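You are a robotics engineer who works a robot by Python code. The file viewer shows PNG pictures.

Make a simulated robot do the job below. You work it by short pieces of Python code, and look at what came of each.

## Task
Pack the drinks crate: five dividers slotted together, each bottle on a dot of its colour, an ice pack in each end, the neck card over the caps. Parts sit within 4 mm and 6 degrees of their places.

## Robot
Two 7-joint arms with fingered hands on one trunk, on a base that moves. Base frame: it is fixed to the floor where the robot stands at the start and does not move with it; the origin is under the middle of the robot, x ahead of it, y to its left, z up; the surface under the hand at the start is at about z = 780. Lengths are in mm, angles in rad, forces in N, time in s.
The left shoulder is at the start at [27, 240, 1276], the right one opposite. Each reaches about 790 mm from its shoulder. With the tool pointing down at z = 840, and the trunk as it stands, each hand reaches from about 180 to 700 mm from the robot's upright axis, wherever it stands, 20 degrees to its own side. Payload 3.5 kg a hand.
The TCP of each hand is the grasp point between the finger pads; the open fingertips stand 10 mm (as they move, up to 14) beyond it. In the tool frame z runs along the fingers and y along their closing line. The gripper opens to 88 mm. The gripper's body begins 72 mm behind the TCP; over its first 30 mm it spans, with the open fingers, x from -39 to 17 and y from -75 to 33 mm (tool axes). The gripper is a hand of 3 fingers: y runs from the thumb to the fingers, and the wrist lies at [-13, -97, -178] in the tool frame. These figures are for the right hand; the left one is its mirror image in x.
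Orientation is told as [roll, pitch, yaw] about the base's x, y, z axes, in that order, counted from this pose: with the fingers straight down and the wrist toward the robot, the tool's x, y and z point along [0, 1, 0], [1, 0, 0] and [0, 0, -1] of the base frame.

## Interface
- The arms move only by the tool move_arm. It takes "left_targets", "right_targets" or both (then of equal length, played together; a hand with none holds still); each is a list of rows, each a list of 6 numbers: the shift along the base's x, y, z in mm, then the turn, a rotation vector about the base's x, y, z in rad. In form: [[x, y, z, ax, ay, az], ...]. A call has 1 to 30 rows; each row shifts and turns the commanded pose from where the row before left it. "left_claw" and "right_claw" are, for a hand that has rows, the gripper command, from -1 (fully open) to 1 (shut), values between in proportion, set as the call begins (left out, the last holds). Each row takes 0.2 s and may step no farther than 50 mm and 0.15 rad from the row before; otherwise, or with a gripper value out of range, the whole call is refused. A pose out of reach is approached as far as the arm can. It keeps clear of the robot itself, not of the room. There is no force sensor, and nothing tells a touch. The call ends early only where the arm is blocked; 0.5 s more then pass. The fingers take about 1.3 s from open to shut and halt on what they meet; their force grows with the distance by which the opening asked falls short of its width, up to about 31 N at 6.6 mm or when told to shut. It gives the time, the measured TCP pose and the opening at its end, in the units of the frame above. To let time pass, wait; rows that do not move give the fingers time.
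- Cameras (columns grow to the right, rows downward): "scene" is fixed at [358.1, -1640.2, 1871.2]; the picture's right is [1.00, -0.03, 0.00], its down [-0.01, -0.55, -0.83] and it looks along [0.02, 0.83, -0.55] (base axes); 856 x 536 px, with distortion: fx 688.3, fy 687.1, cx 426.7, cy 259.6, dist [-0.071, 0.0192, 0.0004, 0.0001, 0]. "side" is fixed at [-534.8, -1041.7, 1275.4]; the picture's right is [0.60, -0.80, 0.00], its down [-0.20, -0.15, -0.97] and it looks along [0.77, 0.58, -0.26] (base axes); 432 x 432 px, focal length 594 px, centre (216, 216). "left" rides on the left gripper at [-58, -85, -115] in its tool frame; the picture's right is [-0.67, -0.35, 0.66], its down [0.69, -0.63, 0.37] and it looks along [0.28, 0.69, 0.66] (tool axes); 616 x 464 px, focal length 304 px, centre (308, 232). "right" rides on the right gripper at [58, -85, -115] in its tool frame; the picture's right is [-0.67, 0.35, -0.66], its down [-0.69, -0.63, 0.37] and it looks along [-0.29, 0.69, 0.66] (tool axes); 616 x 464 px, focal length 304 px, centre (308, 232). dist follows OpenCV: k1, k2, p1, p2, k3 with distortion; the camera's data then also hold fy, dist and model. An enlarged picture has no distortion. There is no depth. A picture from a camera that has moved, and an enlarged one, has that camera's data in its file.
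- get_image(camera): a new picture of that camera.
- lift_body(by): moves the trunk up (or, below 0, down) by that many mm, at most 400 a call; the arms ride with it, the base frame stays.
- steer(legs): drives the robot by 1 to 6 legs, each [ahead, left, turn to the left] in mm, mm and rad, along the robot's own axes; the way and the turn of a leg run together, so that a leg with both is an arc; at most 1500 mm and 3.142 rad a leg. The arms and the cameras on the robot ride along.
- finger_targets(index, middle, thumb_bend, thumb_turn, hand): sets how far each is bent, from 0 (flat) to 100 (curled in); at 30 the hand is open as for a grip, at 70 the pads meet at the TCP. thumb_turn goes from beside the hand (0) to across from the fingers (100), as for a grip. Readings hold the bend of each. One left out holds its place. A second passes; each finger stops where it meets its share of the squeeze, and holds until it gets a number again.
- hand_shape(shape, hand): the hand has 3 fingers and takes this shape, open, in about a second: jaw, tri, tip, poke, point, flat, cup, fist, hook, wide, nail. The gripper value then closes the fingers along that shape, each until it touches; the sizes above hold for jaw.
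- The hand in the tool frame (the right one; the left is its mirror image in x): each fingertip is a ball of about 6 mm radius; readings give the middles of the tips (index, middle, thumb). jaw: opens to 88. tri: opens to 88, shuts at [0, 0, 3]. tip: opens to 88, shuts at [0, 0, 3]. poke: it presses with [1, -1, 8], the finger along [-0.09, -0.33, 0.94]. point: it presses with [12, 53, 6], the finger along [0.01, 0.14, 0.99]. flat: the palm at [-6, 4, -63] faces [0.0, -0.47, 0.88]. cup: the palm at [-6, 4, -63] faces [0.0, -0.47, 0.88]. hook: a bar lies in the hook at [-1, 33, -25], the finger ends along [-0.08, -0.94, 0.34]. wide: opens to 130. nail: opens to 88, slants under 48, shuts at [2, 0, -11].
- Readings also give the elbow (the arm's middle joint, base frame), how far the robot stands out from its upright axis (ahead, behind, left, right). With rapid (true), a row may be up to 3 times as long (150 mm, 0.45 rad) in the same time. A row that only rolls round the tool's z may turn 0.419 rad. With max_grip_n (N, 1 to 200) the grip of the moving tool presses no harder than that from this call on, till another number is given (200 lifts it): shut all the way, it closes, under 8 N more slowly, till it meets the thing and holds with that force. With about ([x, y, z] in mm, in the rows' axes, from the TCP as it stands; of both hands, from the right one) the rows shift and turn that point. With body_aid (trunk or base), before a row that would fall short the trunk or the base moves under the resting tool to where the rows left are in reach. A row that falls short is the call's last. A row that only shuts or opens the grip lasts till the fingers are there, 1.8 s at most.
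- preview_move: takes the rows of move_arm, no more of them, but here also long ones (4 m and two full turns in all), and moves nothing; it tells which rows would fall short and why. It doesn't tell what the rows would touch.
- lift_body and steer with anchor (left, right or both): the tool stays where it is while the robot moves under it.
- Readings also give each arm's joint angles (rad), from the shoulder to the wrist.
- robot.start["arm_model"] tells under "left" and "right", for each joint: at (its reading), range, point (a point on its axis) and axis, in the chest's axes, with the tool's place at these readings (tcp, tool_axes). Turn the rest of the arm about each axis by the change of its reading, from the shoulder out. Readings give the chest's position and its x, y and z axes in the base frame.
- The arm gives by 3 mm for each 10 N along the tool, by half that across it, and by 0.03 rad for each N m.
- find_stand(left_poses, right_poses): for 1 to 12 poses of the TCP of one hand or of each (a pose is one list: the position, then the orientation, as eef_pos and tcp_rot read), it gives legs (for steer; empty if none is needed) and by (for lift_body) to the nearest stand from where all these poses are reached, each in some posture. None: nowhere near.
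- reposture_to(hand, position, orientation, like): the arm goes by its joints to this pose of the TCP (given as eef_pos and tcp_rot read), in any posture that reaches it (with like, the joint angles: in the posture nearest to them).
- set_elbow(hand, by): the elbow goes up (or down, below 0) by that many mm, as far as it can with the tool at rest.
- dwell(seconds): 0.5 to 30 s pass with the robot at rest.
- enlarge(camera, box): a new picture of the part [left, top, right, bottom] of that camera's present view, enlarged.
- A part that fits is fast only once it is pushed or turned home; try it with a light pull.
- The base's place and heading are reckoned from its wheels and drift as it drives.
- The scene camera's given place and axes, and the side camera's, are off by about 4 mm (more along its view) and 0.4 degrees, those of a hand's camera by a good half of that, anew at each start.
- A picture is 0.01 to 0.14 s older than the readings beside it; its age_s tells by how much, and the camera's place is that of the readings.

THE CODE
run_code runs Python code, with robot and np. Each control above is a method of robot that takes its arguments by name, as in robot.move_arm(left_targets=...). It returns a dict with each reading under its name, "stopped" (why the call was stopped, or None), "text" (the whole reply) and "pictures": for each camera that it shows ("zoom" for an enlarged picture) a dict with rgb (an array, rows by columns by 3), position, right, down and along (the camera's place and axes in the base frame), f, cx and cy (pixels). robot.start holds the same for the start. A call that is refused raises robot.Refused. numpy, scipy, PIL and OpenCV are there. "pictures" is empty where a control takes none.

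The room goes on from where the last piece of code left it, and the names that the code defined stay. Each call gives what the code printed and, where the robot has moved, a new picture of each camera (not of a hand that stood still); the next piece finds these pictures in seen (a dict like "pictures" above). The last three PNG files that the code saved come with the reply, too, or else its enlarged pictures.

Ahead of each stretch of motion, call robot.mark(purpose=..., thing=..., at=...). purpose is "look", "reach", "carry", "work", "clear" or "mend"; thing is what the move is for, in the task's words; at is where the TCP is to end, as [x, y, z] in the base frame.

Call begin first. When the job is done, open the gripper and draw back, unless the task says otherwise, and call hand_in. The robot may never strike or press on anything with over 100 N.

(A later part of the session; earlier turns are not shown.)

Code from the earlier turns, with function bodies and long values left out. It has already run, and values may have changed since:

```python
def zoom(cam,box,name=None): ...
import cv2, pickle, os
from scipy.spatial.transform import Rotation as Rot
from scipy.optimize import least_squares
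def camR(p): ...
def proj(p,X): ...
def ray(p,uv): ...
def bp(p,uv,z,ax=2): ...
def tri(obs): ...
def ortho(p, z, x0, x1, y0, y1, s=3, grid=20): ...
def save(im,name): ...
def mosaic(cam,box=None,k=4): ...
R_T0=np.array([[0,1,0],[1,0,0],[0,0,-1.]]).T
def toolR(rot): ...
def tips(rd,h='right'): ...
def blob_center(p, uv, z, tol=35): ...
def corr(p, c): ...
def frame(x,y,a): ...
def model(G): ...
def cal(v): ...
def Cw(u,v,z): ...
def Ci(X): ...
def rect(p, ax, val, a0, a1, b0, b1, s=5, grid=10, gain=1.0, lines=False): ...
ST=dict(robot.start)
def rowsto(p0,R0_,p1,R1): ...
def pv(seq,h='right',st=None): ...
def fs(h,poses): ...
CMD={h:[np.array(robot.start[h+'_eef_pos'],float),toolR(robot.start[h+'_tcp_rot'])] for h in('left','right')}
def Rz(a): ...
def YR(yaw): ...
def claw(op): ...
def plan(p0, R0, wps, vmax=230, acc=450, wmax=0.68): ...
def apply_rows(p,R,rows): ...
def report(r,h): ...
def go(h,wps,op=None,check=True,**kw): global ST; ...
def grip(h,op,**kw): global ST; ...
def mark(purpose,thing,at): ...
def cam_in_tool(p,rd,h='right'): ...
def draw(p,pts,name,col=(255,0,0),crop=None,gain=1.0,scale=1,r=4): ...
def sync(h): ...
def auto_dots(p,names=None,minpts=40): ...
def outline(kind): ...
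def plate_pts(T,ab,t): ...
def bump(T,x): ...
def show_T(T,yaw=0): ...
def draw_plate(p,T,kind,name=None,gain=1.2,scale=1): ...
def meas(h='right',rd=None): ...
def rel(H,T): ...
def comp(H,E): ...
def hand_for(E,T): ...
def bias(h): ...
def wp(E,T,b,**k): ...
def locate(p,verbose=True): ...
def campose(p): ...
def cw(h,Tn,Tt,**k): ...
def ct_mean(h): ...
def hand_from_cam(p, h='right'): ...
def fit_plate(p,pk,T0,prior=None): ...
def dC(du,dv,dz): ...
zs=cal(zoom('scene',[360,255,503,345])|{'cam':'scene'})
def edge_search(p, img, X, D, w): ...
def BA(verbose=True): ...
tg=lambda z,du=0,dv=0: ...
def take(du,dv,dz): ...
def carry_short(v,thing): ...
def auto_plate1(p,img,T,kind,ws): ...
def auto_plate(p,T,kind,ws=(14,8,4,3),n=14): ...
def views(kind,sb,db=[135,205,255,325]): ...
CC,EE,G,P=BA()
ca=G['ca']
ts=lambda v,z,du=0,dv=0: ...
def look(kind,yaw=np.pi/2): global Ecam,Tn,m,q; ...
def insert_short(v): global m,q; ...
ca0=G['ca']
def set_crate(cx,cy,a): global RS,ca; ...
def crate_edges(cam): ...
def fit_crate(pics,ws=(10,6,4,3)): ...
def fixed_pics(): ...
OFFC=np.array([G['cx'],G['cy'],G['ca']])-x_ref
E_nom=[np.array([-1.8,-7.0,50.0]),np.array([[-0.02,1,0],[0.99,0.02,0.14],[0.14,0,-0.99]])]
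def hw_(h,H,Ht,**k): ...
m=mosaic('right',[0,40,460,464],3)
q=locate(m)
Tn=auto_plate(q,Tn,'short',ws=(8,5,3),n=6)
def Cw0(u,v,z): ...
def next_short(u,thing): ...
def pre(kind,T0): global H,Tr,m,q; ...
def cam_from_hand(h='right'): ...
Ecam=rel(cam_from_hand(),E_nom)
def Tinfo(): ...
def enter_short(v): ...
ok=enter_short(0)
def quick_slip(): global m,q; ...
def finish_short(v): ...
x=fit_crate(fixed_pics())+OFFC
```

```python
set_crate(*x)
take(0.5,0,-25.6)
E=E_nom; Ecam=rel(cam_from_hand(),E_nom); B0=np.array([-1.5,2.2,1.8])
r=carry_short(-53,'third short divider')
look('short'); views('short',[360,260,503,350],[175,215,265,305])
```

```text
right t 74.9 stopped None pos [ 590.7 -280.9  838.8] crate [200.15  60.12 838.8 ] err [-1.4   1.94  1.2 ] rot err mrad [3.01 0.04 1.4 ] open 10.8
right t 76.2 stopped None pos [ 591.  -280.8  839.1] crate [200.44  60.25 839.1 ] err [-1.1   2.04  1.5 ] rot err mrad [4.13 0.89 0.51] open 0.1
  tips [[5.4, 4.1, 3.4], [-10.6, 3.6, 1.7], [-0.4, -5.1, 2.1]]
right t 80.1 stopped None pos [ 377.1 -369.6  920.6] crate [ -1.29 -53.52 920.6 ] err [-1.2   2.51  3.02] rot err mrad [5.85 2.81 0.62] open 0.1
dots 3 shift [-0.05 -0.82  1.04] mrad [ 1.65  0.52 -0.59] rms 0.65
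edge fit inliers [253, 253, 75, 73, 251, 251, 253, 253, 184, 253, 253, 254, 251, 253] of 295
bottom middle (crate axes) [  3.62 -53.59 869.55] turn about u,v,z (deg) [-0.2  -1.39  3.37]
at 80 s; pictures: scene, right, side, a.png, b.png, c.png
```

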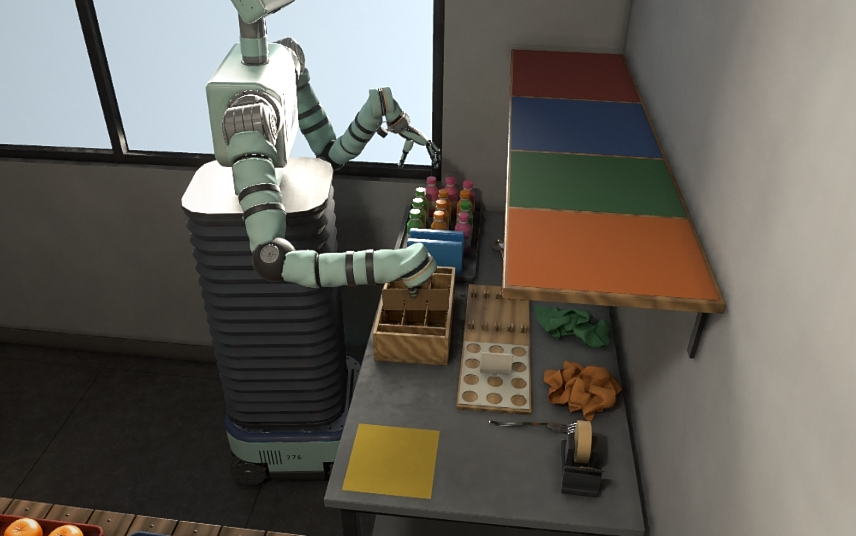

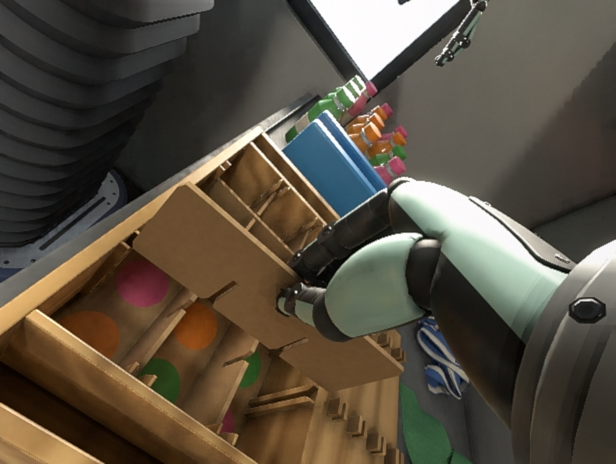

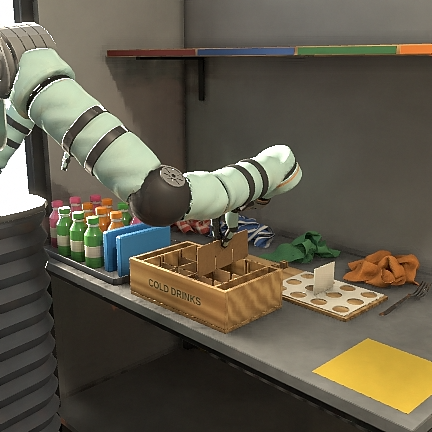

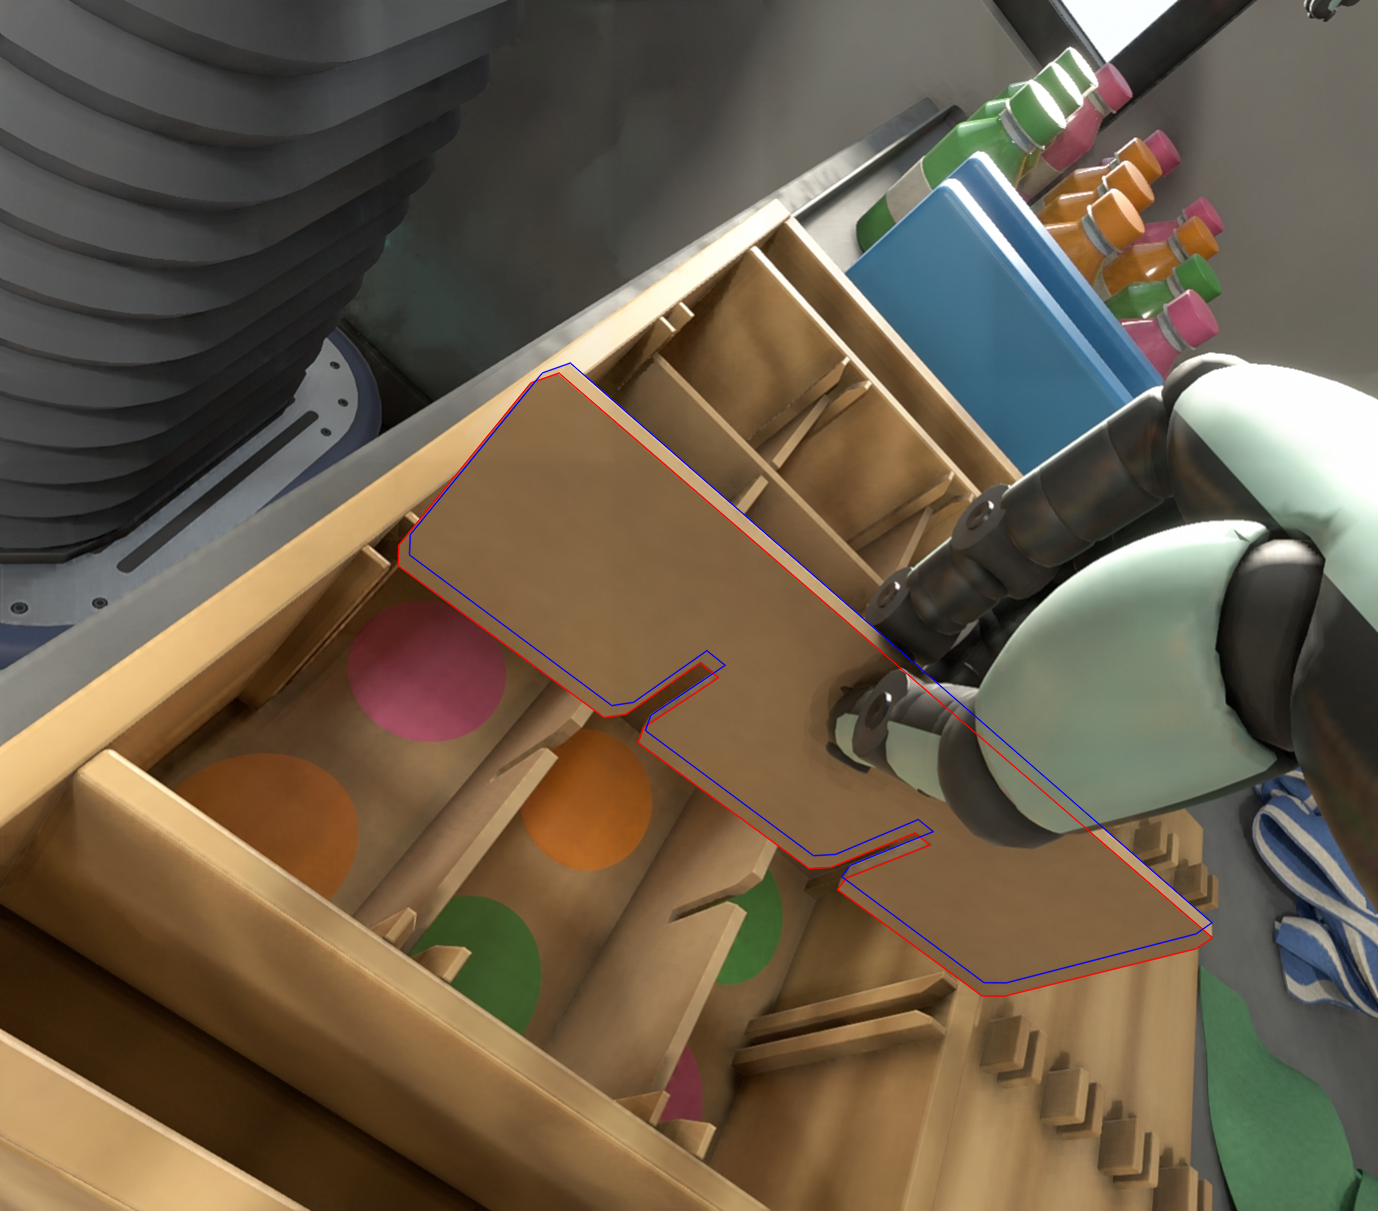

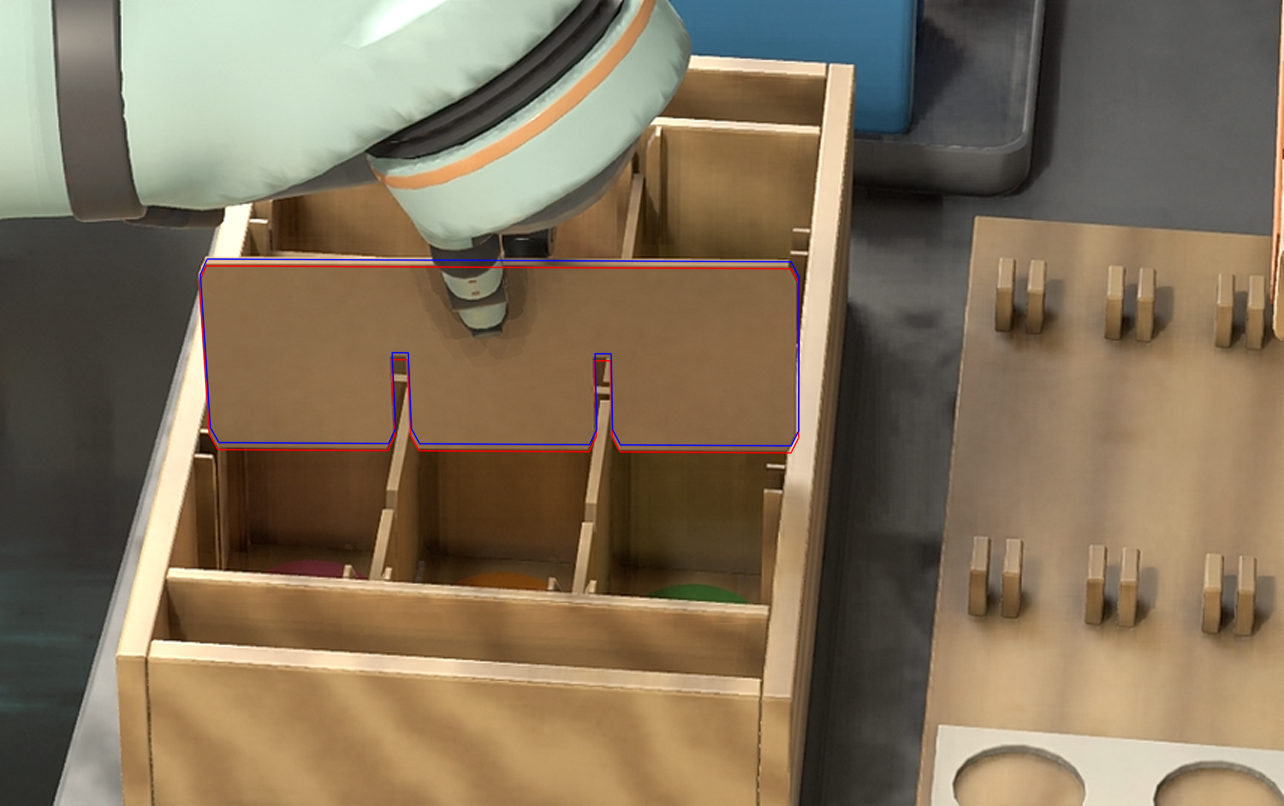

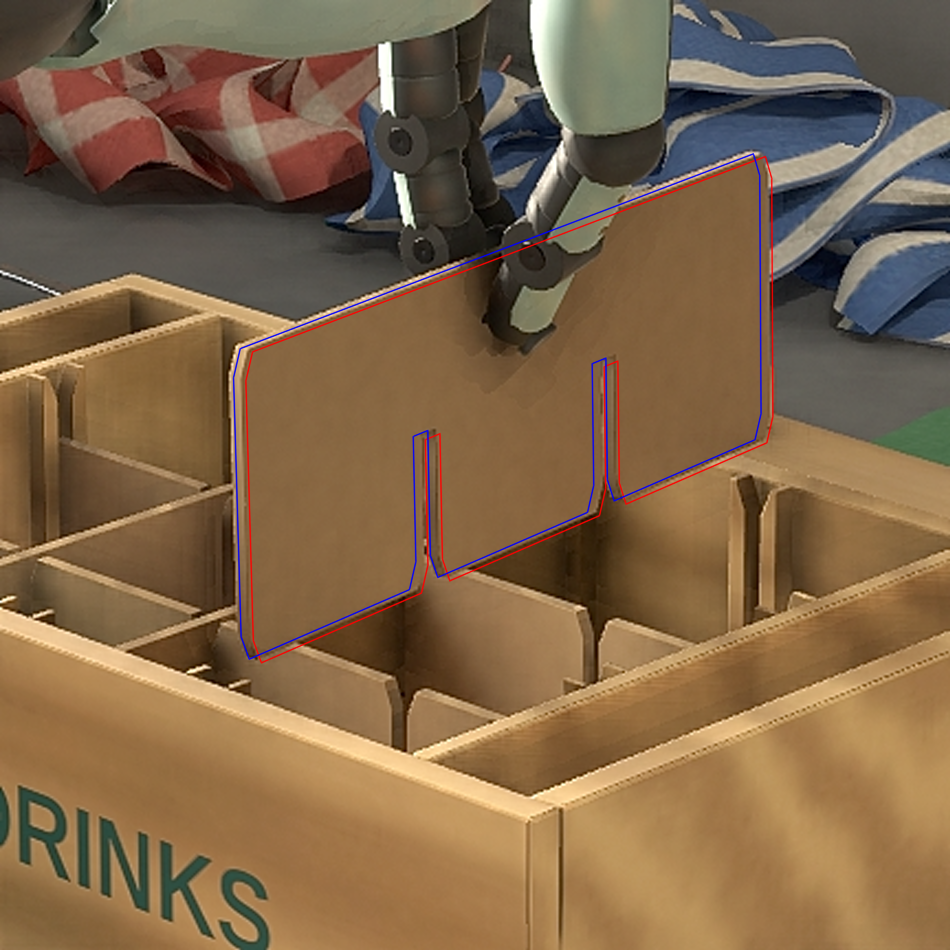

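```python
ok=enter_short(-53); print(ok)
```

```text
right t 82.0 stopped None pos [ 374.7 -367.1  912.7] crate [ -3.97 -51.33 912.7 ] err [-1.32  3.94  2.3 ] rot err mrad [ 4.67  2.09 -3.17] open 0.1
dots 3 shift [ 1.51 -2.04 -0.57] mrad [ 0.8  -0.26 -1.18] rms 0.66
edge fit inliers [40, 38, 58, 30, 56, 31, 56, 54, 53, 57, 55, 57, 30, 55] of 293
bottom middle (crate axes) [ -6.93 -58.58 870.53] turn about u,v,z (deg) [2.41 7.17 2.23]
OFF
False
at 82 s; pictures: scene, right, side, 589_zoom.png, 590_zoom.png, 591_zoom.png
```

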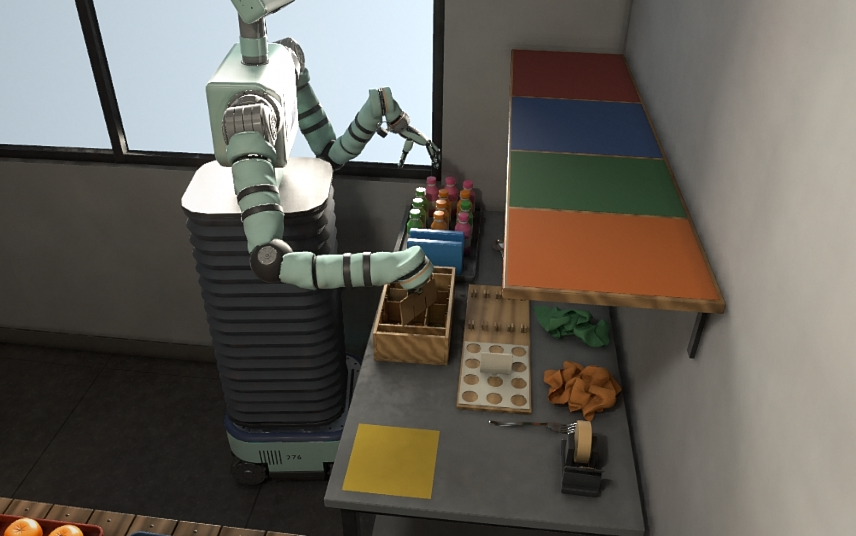

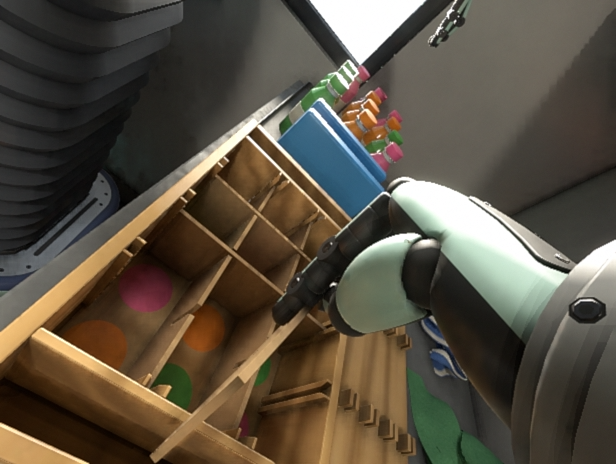

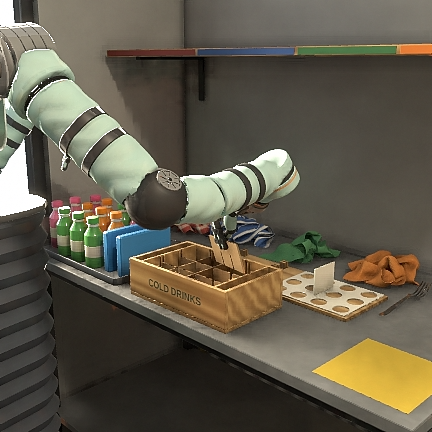

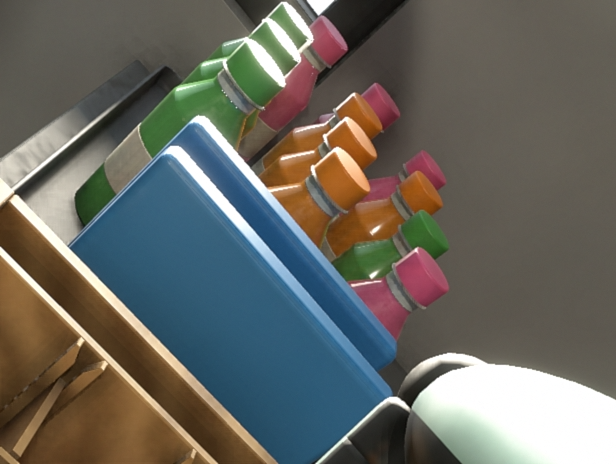

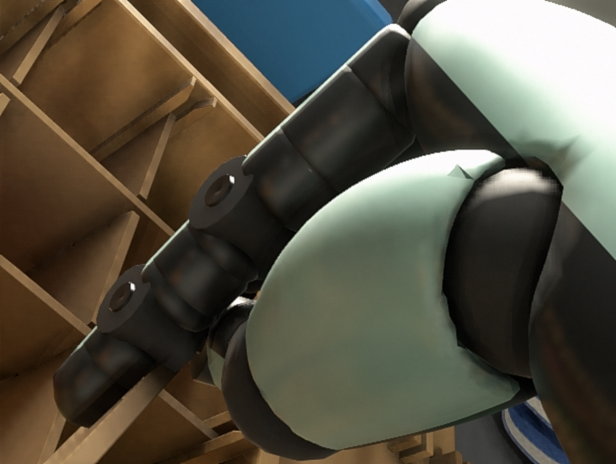

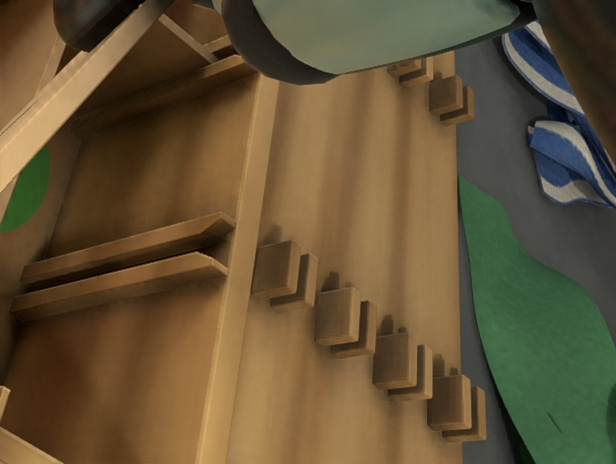

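```python
print(ST['text'])
r_=robot.enlarge(camera='right',box=[120,250,400,464]); 
m=mosaic('right',[0,120,460,464],3); save(m['rgb'],'a.png')
sj=mosaic('scene',[360,255,503,375],6); im=(255*(sj['rgb']/255.)**0.7).astype(np.uint8); save(cv2.resize(im,None,fx=2,fy=2,interpolation=cv2.INTER_CUBIC),'b.png')
dj=zoom('side',[190,210,262,282]); dj['cam']='side'; save(cv2.resize(dj['rgb'],None,fx=2.5,fy=2.5,interpolation=cv2.INTER_CUBIC),'c.png')
```

```text
time: 82.0
left_eef_pos: [398.2, 69.2, 1029.7]
left_tcp_rot: [0.002, 0.002, 0.001]
left_opening: 87.5
left_shape: jaw
left_bend: [30.0, 30.0, 30.0, 97.0]
left_fingertips: [[-5.0, 49.0, 2.6], [9.0, 50.5, 2.8], [0.3, -50.7, 0.8]]
left_joint angles: [0.375, -0.052, -0.436, 2.183, 0.742, -2.498, 1.403]
left_elbow: [145.0, 205.5, 999.6]
right_eef_pos: [374.7, -367.1, 912.7]
right_tcp_rot: [0.026, -0.148, 1.405]
right_opening: 0.1
right_shape: jaw
right_bend: [78.0, 70.0, 79.0, 100.0]
right_fingertips: [[2.9, -15.8, -5.5], [-10.5, 6.0, 2.2], [-15.8, 7.9, -5.8]]
right_joint angles: [0.152, 0.841, -0.003, 1.485, 2.206, -1.843, -0.831]
right_elbow: [83.8, -463.0, 1077.4]
right joints allow a turn about the tool's z of: [3.665, -3.142]
trunk travel left (down, up): [-350.0, 105.0]
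robot x, y, heading: [0.5, -1.1, 0.0]
stands out: [463.0, 230.0, 300.0, 549.0]
chest position: [-19.6, -2.4, 1274.8]
chest axes: [[0.9995, 0.0001, -0.0321], [0.0, 1.0, 0.0015], [0.0321, -0.0015, 0.9995]]
at 82 s; pictures: a.png, b.png, c.png
```

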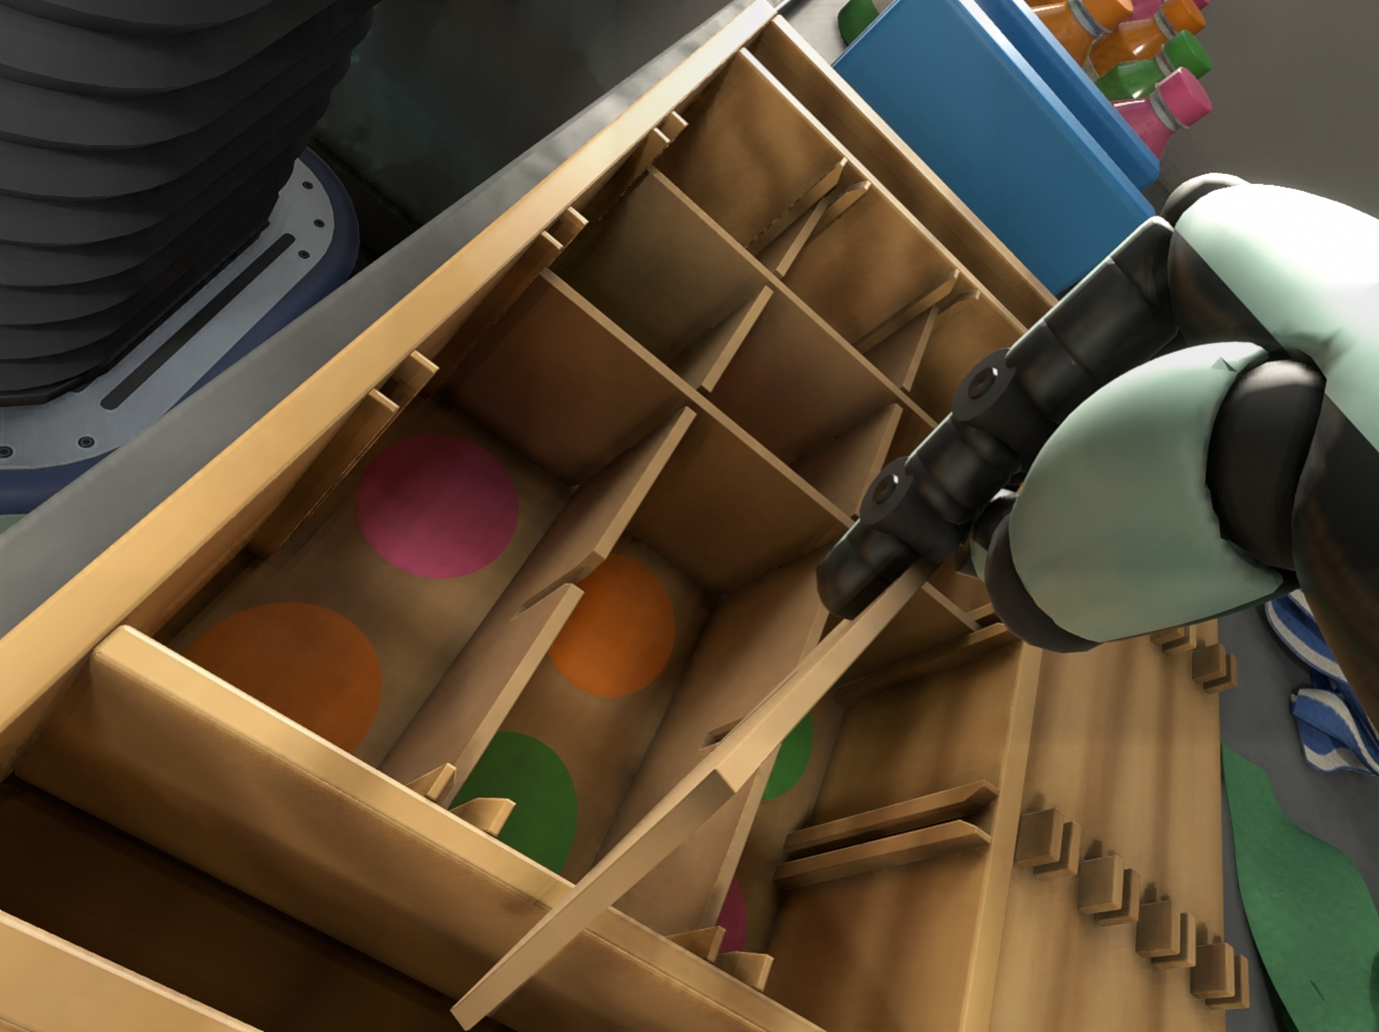

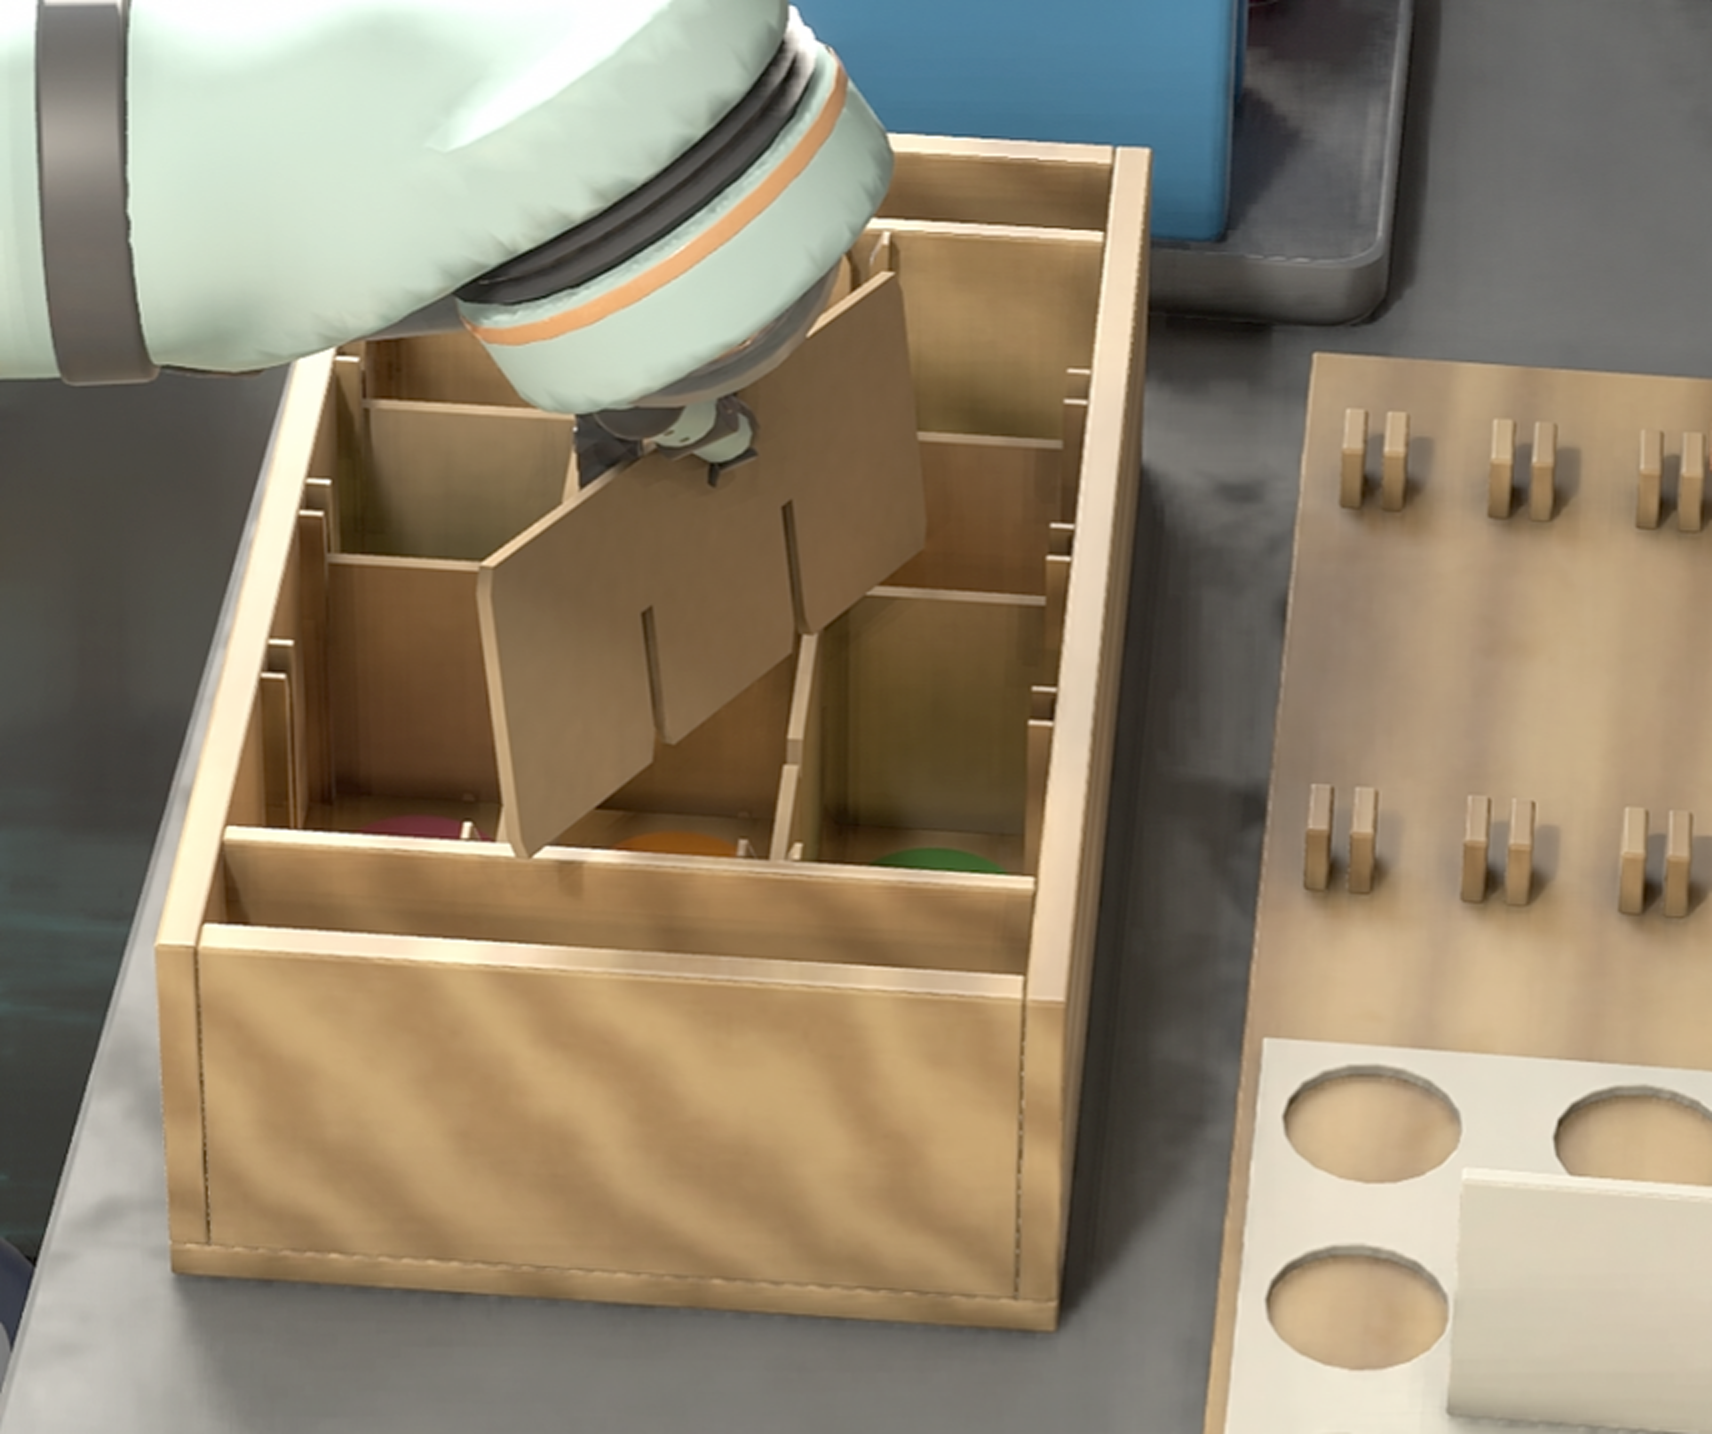

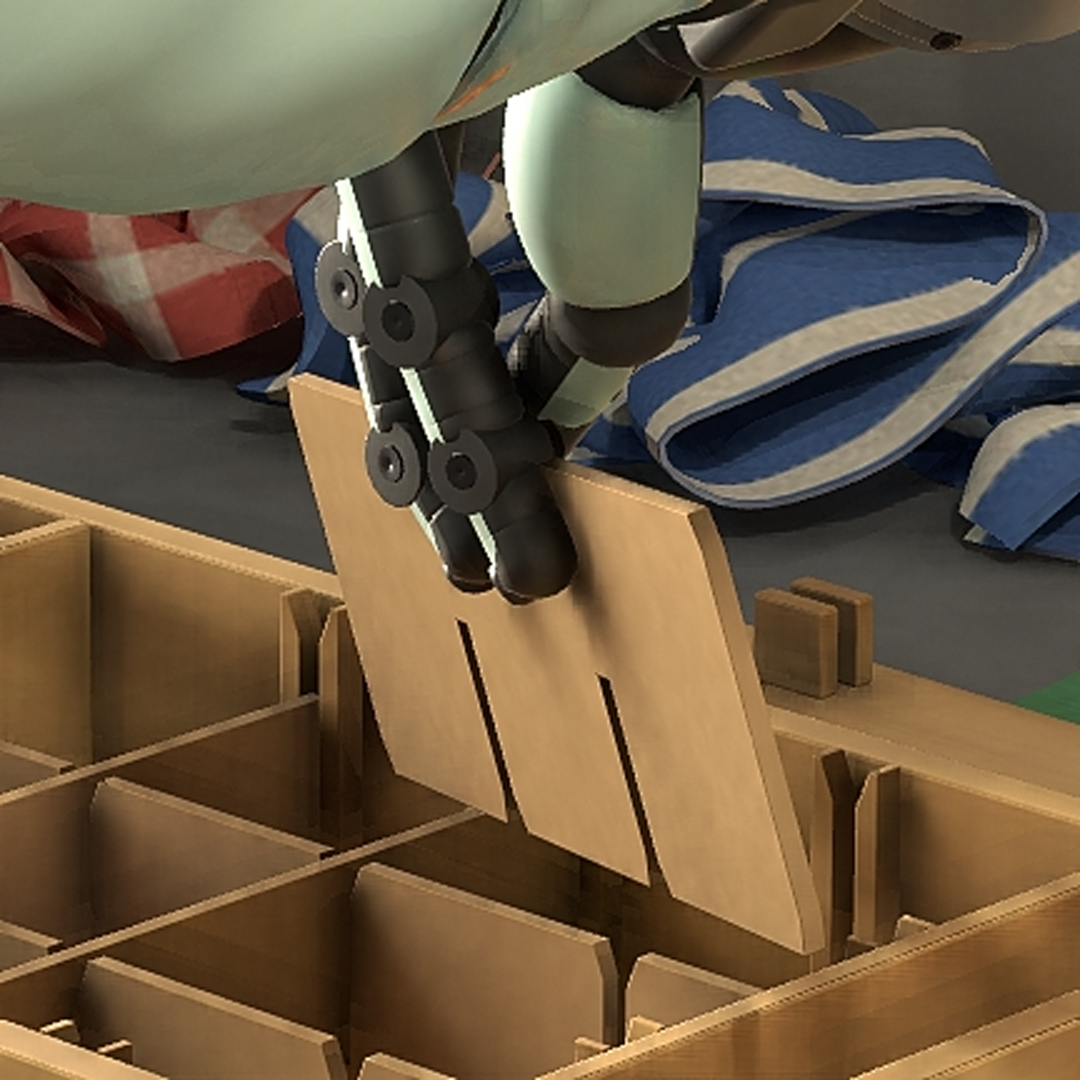

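```python
def fit_multi(obs,T0):
    def f(x):
        T=bump(T0,x); r=[]
        for p,pk in obs:
            X=T[0]+np.array([[a[2],a[0],a[1]] for a,b in pk])@T[1].T
            d=np.linalg.norm(X-p['position'],axis=1)/p['f']
            r.append(((proj(p,X)-np.array([b for a,b in pk]))*d[:,None]).ravel()/0.4)
        return np.concatenate(r)
    s=least_squares(f,np.zeros(6),x_scale=[1,1,1,.01,.01,.01],loss='soft_l1'); print('res mm',(0.4*s.fun).round(1)); return bump(T0,s.x)
sc_=lambda pk,k:[(a,((b[0]+.5)/k-.5,(b[1]+.5)/k-.5)) for a,b in pk]
q=locate(m)
obs=[(cal(sj),sc_([((75.5,60,-1.5),(491,570)),((75.5,0,-1.5),(530,857)),((28.6,30,-1.5),(641,612)),((24.4,30,-1.5),(652,605)),((-24.4,30,-1.5),(781,506)),((-28.6,30,-1.5),(792,500)),((-75.5,60,-1.5),(894,274)),((-75.5,0,-1.5),(921,551))],2)),
 (cal(dj),sc_([((-75.5,60,1.5),(289,379)),((75.5,60,1.5),(692,514)),((75.5,0,1.5),(803,952)),((-75.5,0,1.5),(397,773)),((-28.6,30,1.5),(456,619)),((-24.4,30,1.5),(468,622)),((24.4,30,1.5),(597,675)),((28.6,30,1.5),(610,678))],2.5)),
 (q,[((75.5,60,1.5),(716,769)),((75.5,60,-1.5),(735,793)),((77.5,5,1.5),(452,1008)),((77.5,5,-1.5),(468,1029))])]
Tn=fit_multi(obs,[Cw(10,-50,865),Rz(ca+np.pi/2+1.05)]); show_T(Tn,np.pi/2)
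H=hand_from_cam(q); E=rel(H,Tn); Ecam=rel(campose(q),Tn); print(E)
print('corners',Ci(plate_pts(Tn,[(75.5,0),(-75.5,0),(75.5,60),(-75.5,60)],0)))
print('tips in plate axes',(tips(ST)-Tn[0])@Tn[1])
Ht=hand_for(E,ts(-53,789.2)); print('hand at the end',Ci(Ht[0]),Rot.from_matrix(Ht[1]@R_T0.T).as_euler('xyz'))
for nm,pt in dict(cam=[58,-85,-115],wrist=[-13,-97,-178],thumb=[0,-35,-50],knuckle=[5,30,-25]).items(): print(nm,Ci(Ht[0]+Ht[1]@pt))
draw_plate(q,Tn,'short','a.png')
```

```text
dots 3 shift [ 1.39 -2.08 -0.46] mrad [ 0.41  0.1  -1.23] rms 0.65
res mm [ 0.2 -0.7 -0.4  0.3 -0.2  0.3 -0.1  0.  -0.2  0.1 -0.3 -0.3 -0.1 -0.7  0.2 -1.1 -0.  -0.2 -0.1 -0.3  0.7  0.4 -0.1  0.   0.5  0.3  0.3  0.5  0.6
  0.2  0.4  0.4  0.1 -0.3  0.3 -0.2  0.  -0.1 -0.  -0. ]
bottom middle (crate axes) [ 13.74 -60.4  867.86] turn about u,v,z (deg) [-16.12   1.15  65.16]
[array([-18.76, -14.41,  42.25]), array([[ 0.91,  0.39,  0.16],
       [ 0.31, -0.88,  0.36],
       [ 0.28, -0.28, -0.92]])]
corners [[ -18.27 -127.72  879.82]
 [  45.74    6.93  855.91]
 [ -25.87 -113.83  937.69]
 [  38.14   20.82  913.78]]
tips in plate axes [[ 6.08 23.05 47.33]
 [ 2.92 -3.46 46.07]
 [-3.56 -4.95 53.25]]
hand at the end [ -6.56 -43.3  836.18] [ 0.17 -0.37  0.22]
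cam [-136.05  -49.54  919.89]
wrist [-136.63 -135.38  962.14]
thumb [-51.32 -68.28 869.31]
knuckle [ 10.77 -36.37 870.85]
at 82 s; pictures: a.png
```

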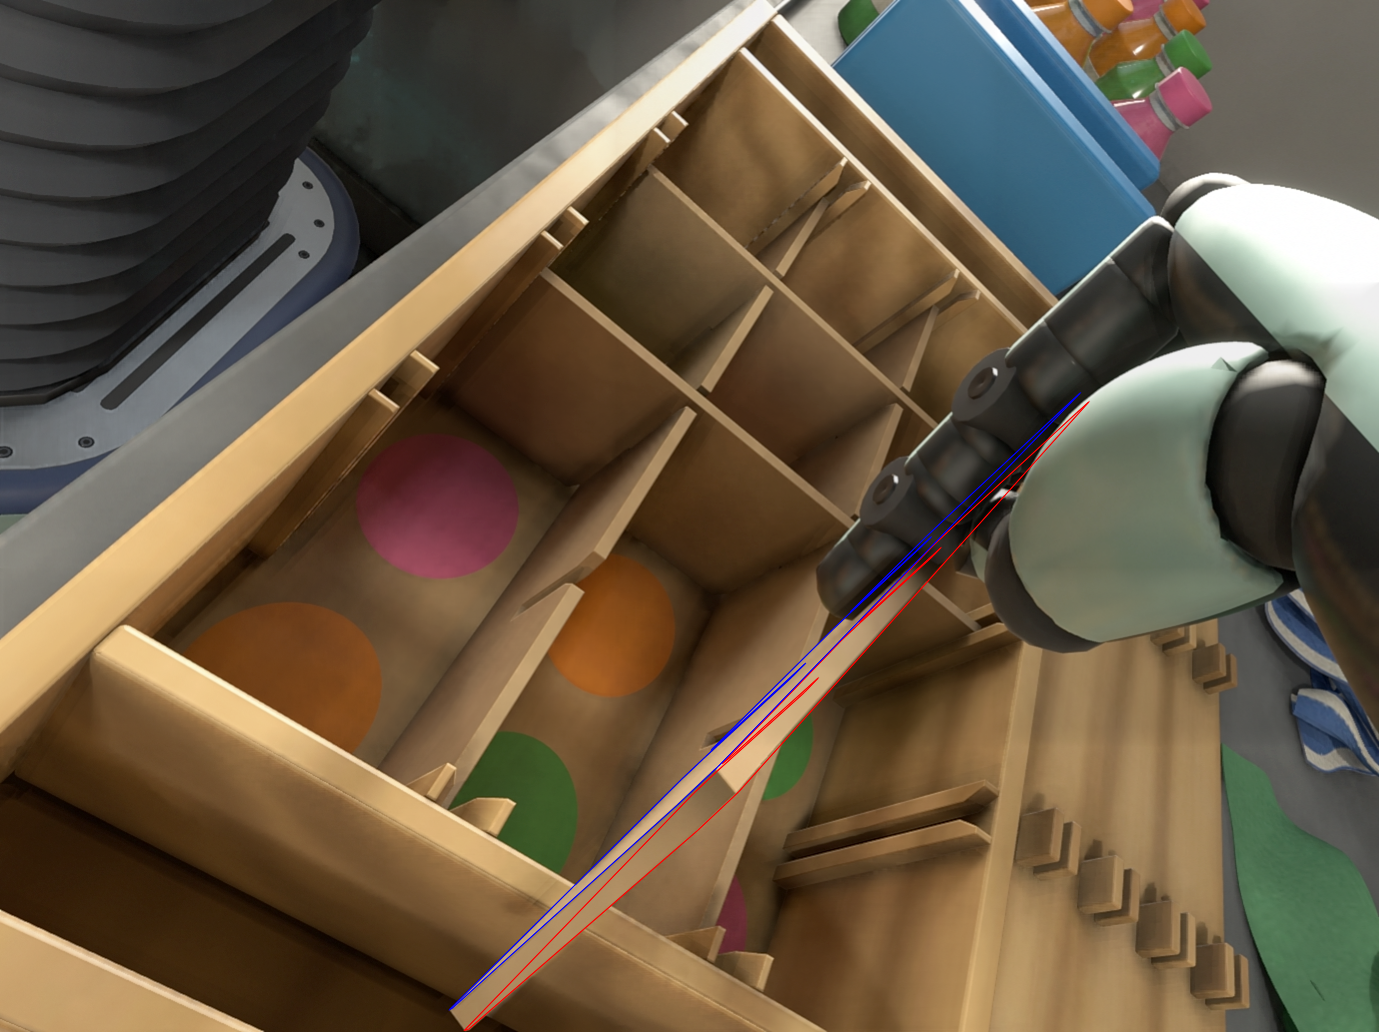

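```python
mark('mend','third short divider',Ht[0]+[0,0,37])
p0=CMD['right'][0]
r=go('right',[dict(p=p0+[0,0,20],v=50,r=8),cw('right',Tn,ts(-53,882),r=5),cw('right',Tn,ts(-53,871),v=30)],wmax=0.55,acc=250)
print(r['right_fingertips'],r['right_bend'],r['right_elbow'])
def auto_multi(pics,T,kind,ws=(10,6,4,3)):
    O=outline(kind); imgs=[cv2.GaussianBlur(p['rgb'].astype(np.float32),(0,0),0.7) for p in pics]
    for w in ws:
        ob=[]
        for p,img in zip(pics,imgs):
            c=T[1].T@(p['position']-T[0]); tf=1.5*np.sign(c[0]); L=[];D=[];I=[]
            for A,B in zip(O,np.roll(O,-1,0)):
                l=np.linalg.norm(B-A); d=(B-A)/l; nrm=np.array([d[1],-d[0]])
                if l<4.5: continue
                vis=(c[1:]-A)@nrm>0; inslot=abs(d[1])>0.5 and abs(A[0])<O[:,0].max()-5
                if inslot and vis: continue
                for s in np.arange(1.5,l-1,1.5 if l<70 else 3):
                    ab=A+d*s
                    for t in ([1.5,-1.5] if (vis and A[1]==60 and B[1]==60) else [-tf if vis else tf]):
                        L.append([t,ab[0],ab[1]]); D.append([0,d[0],d[1]]); I.append([tf,*(ab-3*nrm)])
            L,D,I=map(np.array,(L,D,I)); mm=np.linalg.norm(c)/p['f']
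            uv,n,ok=edge_search(p,img,T[0]+L@T[1].T,D@T[1].T,w*0.4/mm if mm<0.3 else w)
            ins=proj(p,T[0]+I@T[1].T).astype(np.float32); col=cv2.remap(img,ins[None,:,0],ins[None,:,1],cv2.INTER_LINEAR)[0]
            ok&=(col[:,0]>1.25*col[:,2])&(col[:,0]>col[:,1]); ob.append((p,L[ok],uv[ok],n[ok],mm))
        def f(x):
            T2=bump(T,x); return np.concatenate([((proj(p,T2[0]+L@T2[1].T)-uv)*n).sum(1)*mm/0.3 for p,L,uv,n,mm in ob]+[x/np.array([5,5,5,.1,.1,.1])])
        s=least_squares(f,np.zeros(6),x_scale=[1,1,1,.01,.01,.01],loss='cauchy',f_scale=max(0.7,w/5)); T=bump(T,s.x)
    return T,(np.abs(s.fun[:-6])<1.0).sum(),len(s.fun)
def look_fixed():
    global Tn,Ecam,q,m,zs,zd
    m=mosaic('right',[0,120,460,464],3); q=locate(m); T0=comp(campose(q),Ecam); print('by the hand:',end=' '); show_T(T0,np.pi/2)
    zs=cal(zoom('scene',[360,260,503,350])|{'cam':'scene'}); zd=cal(zoom('side',[182,218,262,298])|{'cam':'side'})
    rng=np.random.default_rng(1); res=[auto_multi([zs,zd],bump(T0,(i>0)*np.r_[rng.normal(0,1,3),rng.normal(0,.012,3)]),'short') for i in range(8)]
    print([int(r[1]) for r in res],res[0][2]); Tn=max(res,key=lambda r:r[1])[0]; print('by the fixed cameras:',end=' '); show_T(Tn,np.pi/2)
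    draw_plate(q,Tn,'short','a.png'); draw_plate(zs,Tn,'short','b.png',scale=2); draw_plate(zd,Tn,'short','c.png',scale=2.5)
look_fixed()
```

```text
right t 86.3 stopped None pos [ 371.6 -358.5  916.2] crate [ -8.08 -43.16 916.2 ] err [0.96 2.37 0.92] rot err mrad [ 7.75 -0.09 -1.76] open 0.1
[[3.2, -5.1, 0.8], [-9.0, -1.2, 1.5], [-13.7, 7.2, -3.2]] [73.0, 72.0, 70.0, 100.0] [-47.7, -367.9, 1009.9]
Traceback (most recent call last):
  File "code53", line 31, in look_fixed
    m=mosaic('right',[0,120,460,464],3); q=locate(m); T0=comp(campose(q),Ecam); print('by the hand:',end=' '); show_T(T0,np.pi/2)
                                           ~~~~~~^^^
  File "code19", line 5, in locate
    s=least_squares(f,np.zeros(6),x_scale=[1,1,1,.003,.003,.003],loss='soft_l1'); q2=corr(q,s.x)
  File "code19", line 4, in <lambda>
    f=lambda x:np.r_[((proj(corr(q,x),np.array([P[n] for n in ns]))-np.array([ob[n] for n in ns]))/(0.3*q['f']/1215)).ravel(),x/np.array([.8,.8,.8,.002,.002,.002])]
                       ~~~~^^^^^^^^^^^^^^^^^^^^^^^^^^^^^^^^^^^^^^^^
  File "code3", line 17, in proj
    return np.stack([p['f']*x+p['cx'],p.get('fy',p['f'])*y+p['cy']],-1).reshape(sh+(2,))
           ~~~~~~~~~~~~~~~~~~~~~~~~~~~~~~~~~~~~~~~~~~~~~~~~~~~~~~~~~~~~~~~~~~~~^^^^^^^^^
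ValueError: cannot reshape array of size 0 into shape (2,)
at 91 s; pictures: scene, right, side, 616_zoom.png, 617_zoom.png, 618_zoom.png
```

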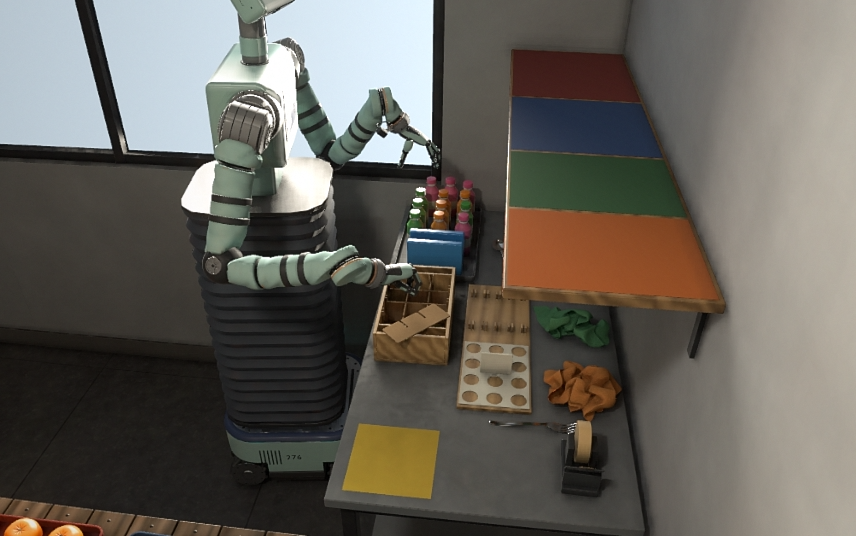

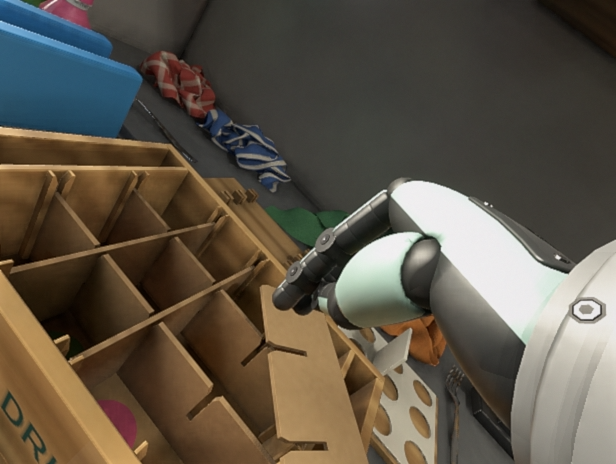

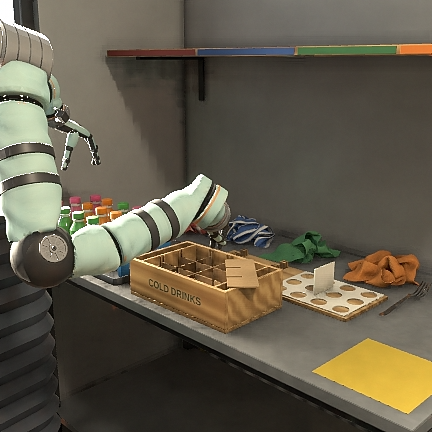

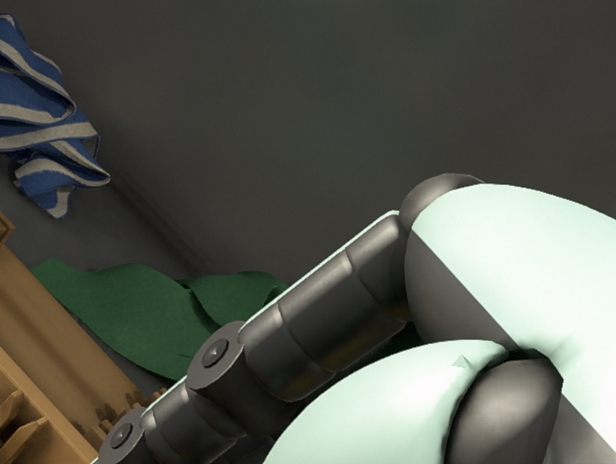

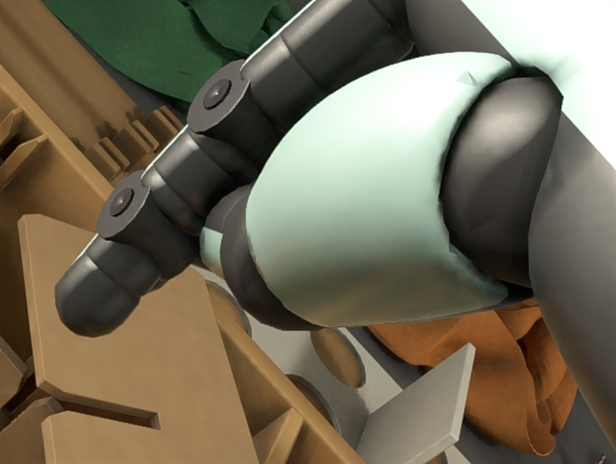

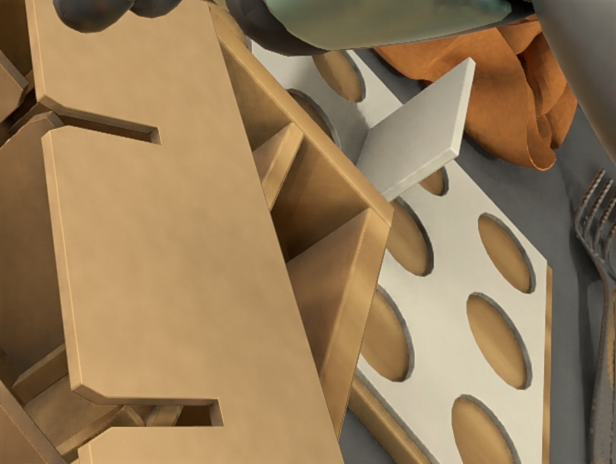

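```python
m=mosaic('right',[100,200,460,464],4); save(m['rgb'],'a.png')
sj=mosaic('scene',[360,255,503,375],6); im=(255*(sj['rgb']/255.)**0.8).astype(np.uint8); save(cv2.resize(im,None,fx=2,fy=2,interpolation=cv2.INTER_CUBIC),'b.png')
dj=zoom('side',[205,235,289,319]); dj['cam']='side'; save(cv2.resize(dj['rgb'],None,fx=2.5,fy=2.5,interpolation=cv2.INTER_CUBIC),'c.png')
```

```text
at 101 s; pictures: a.png, b.png, c.png
```

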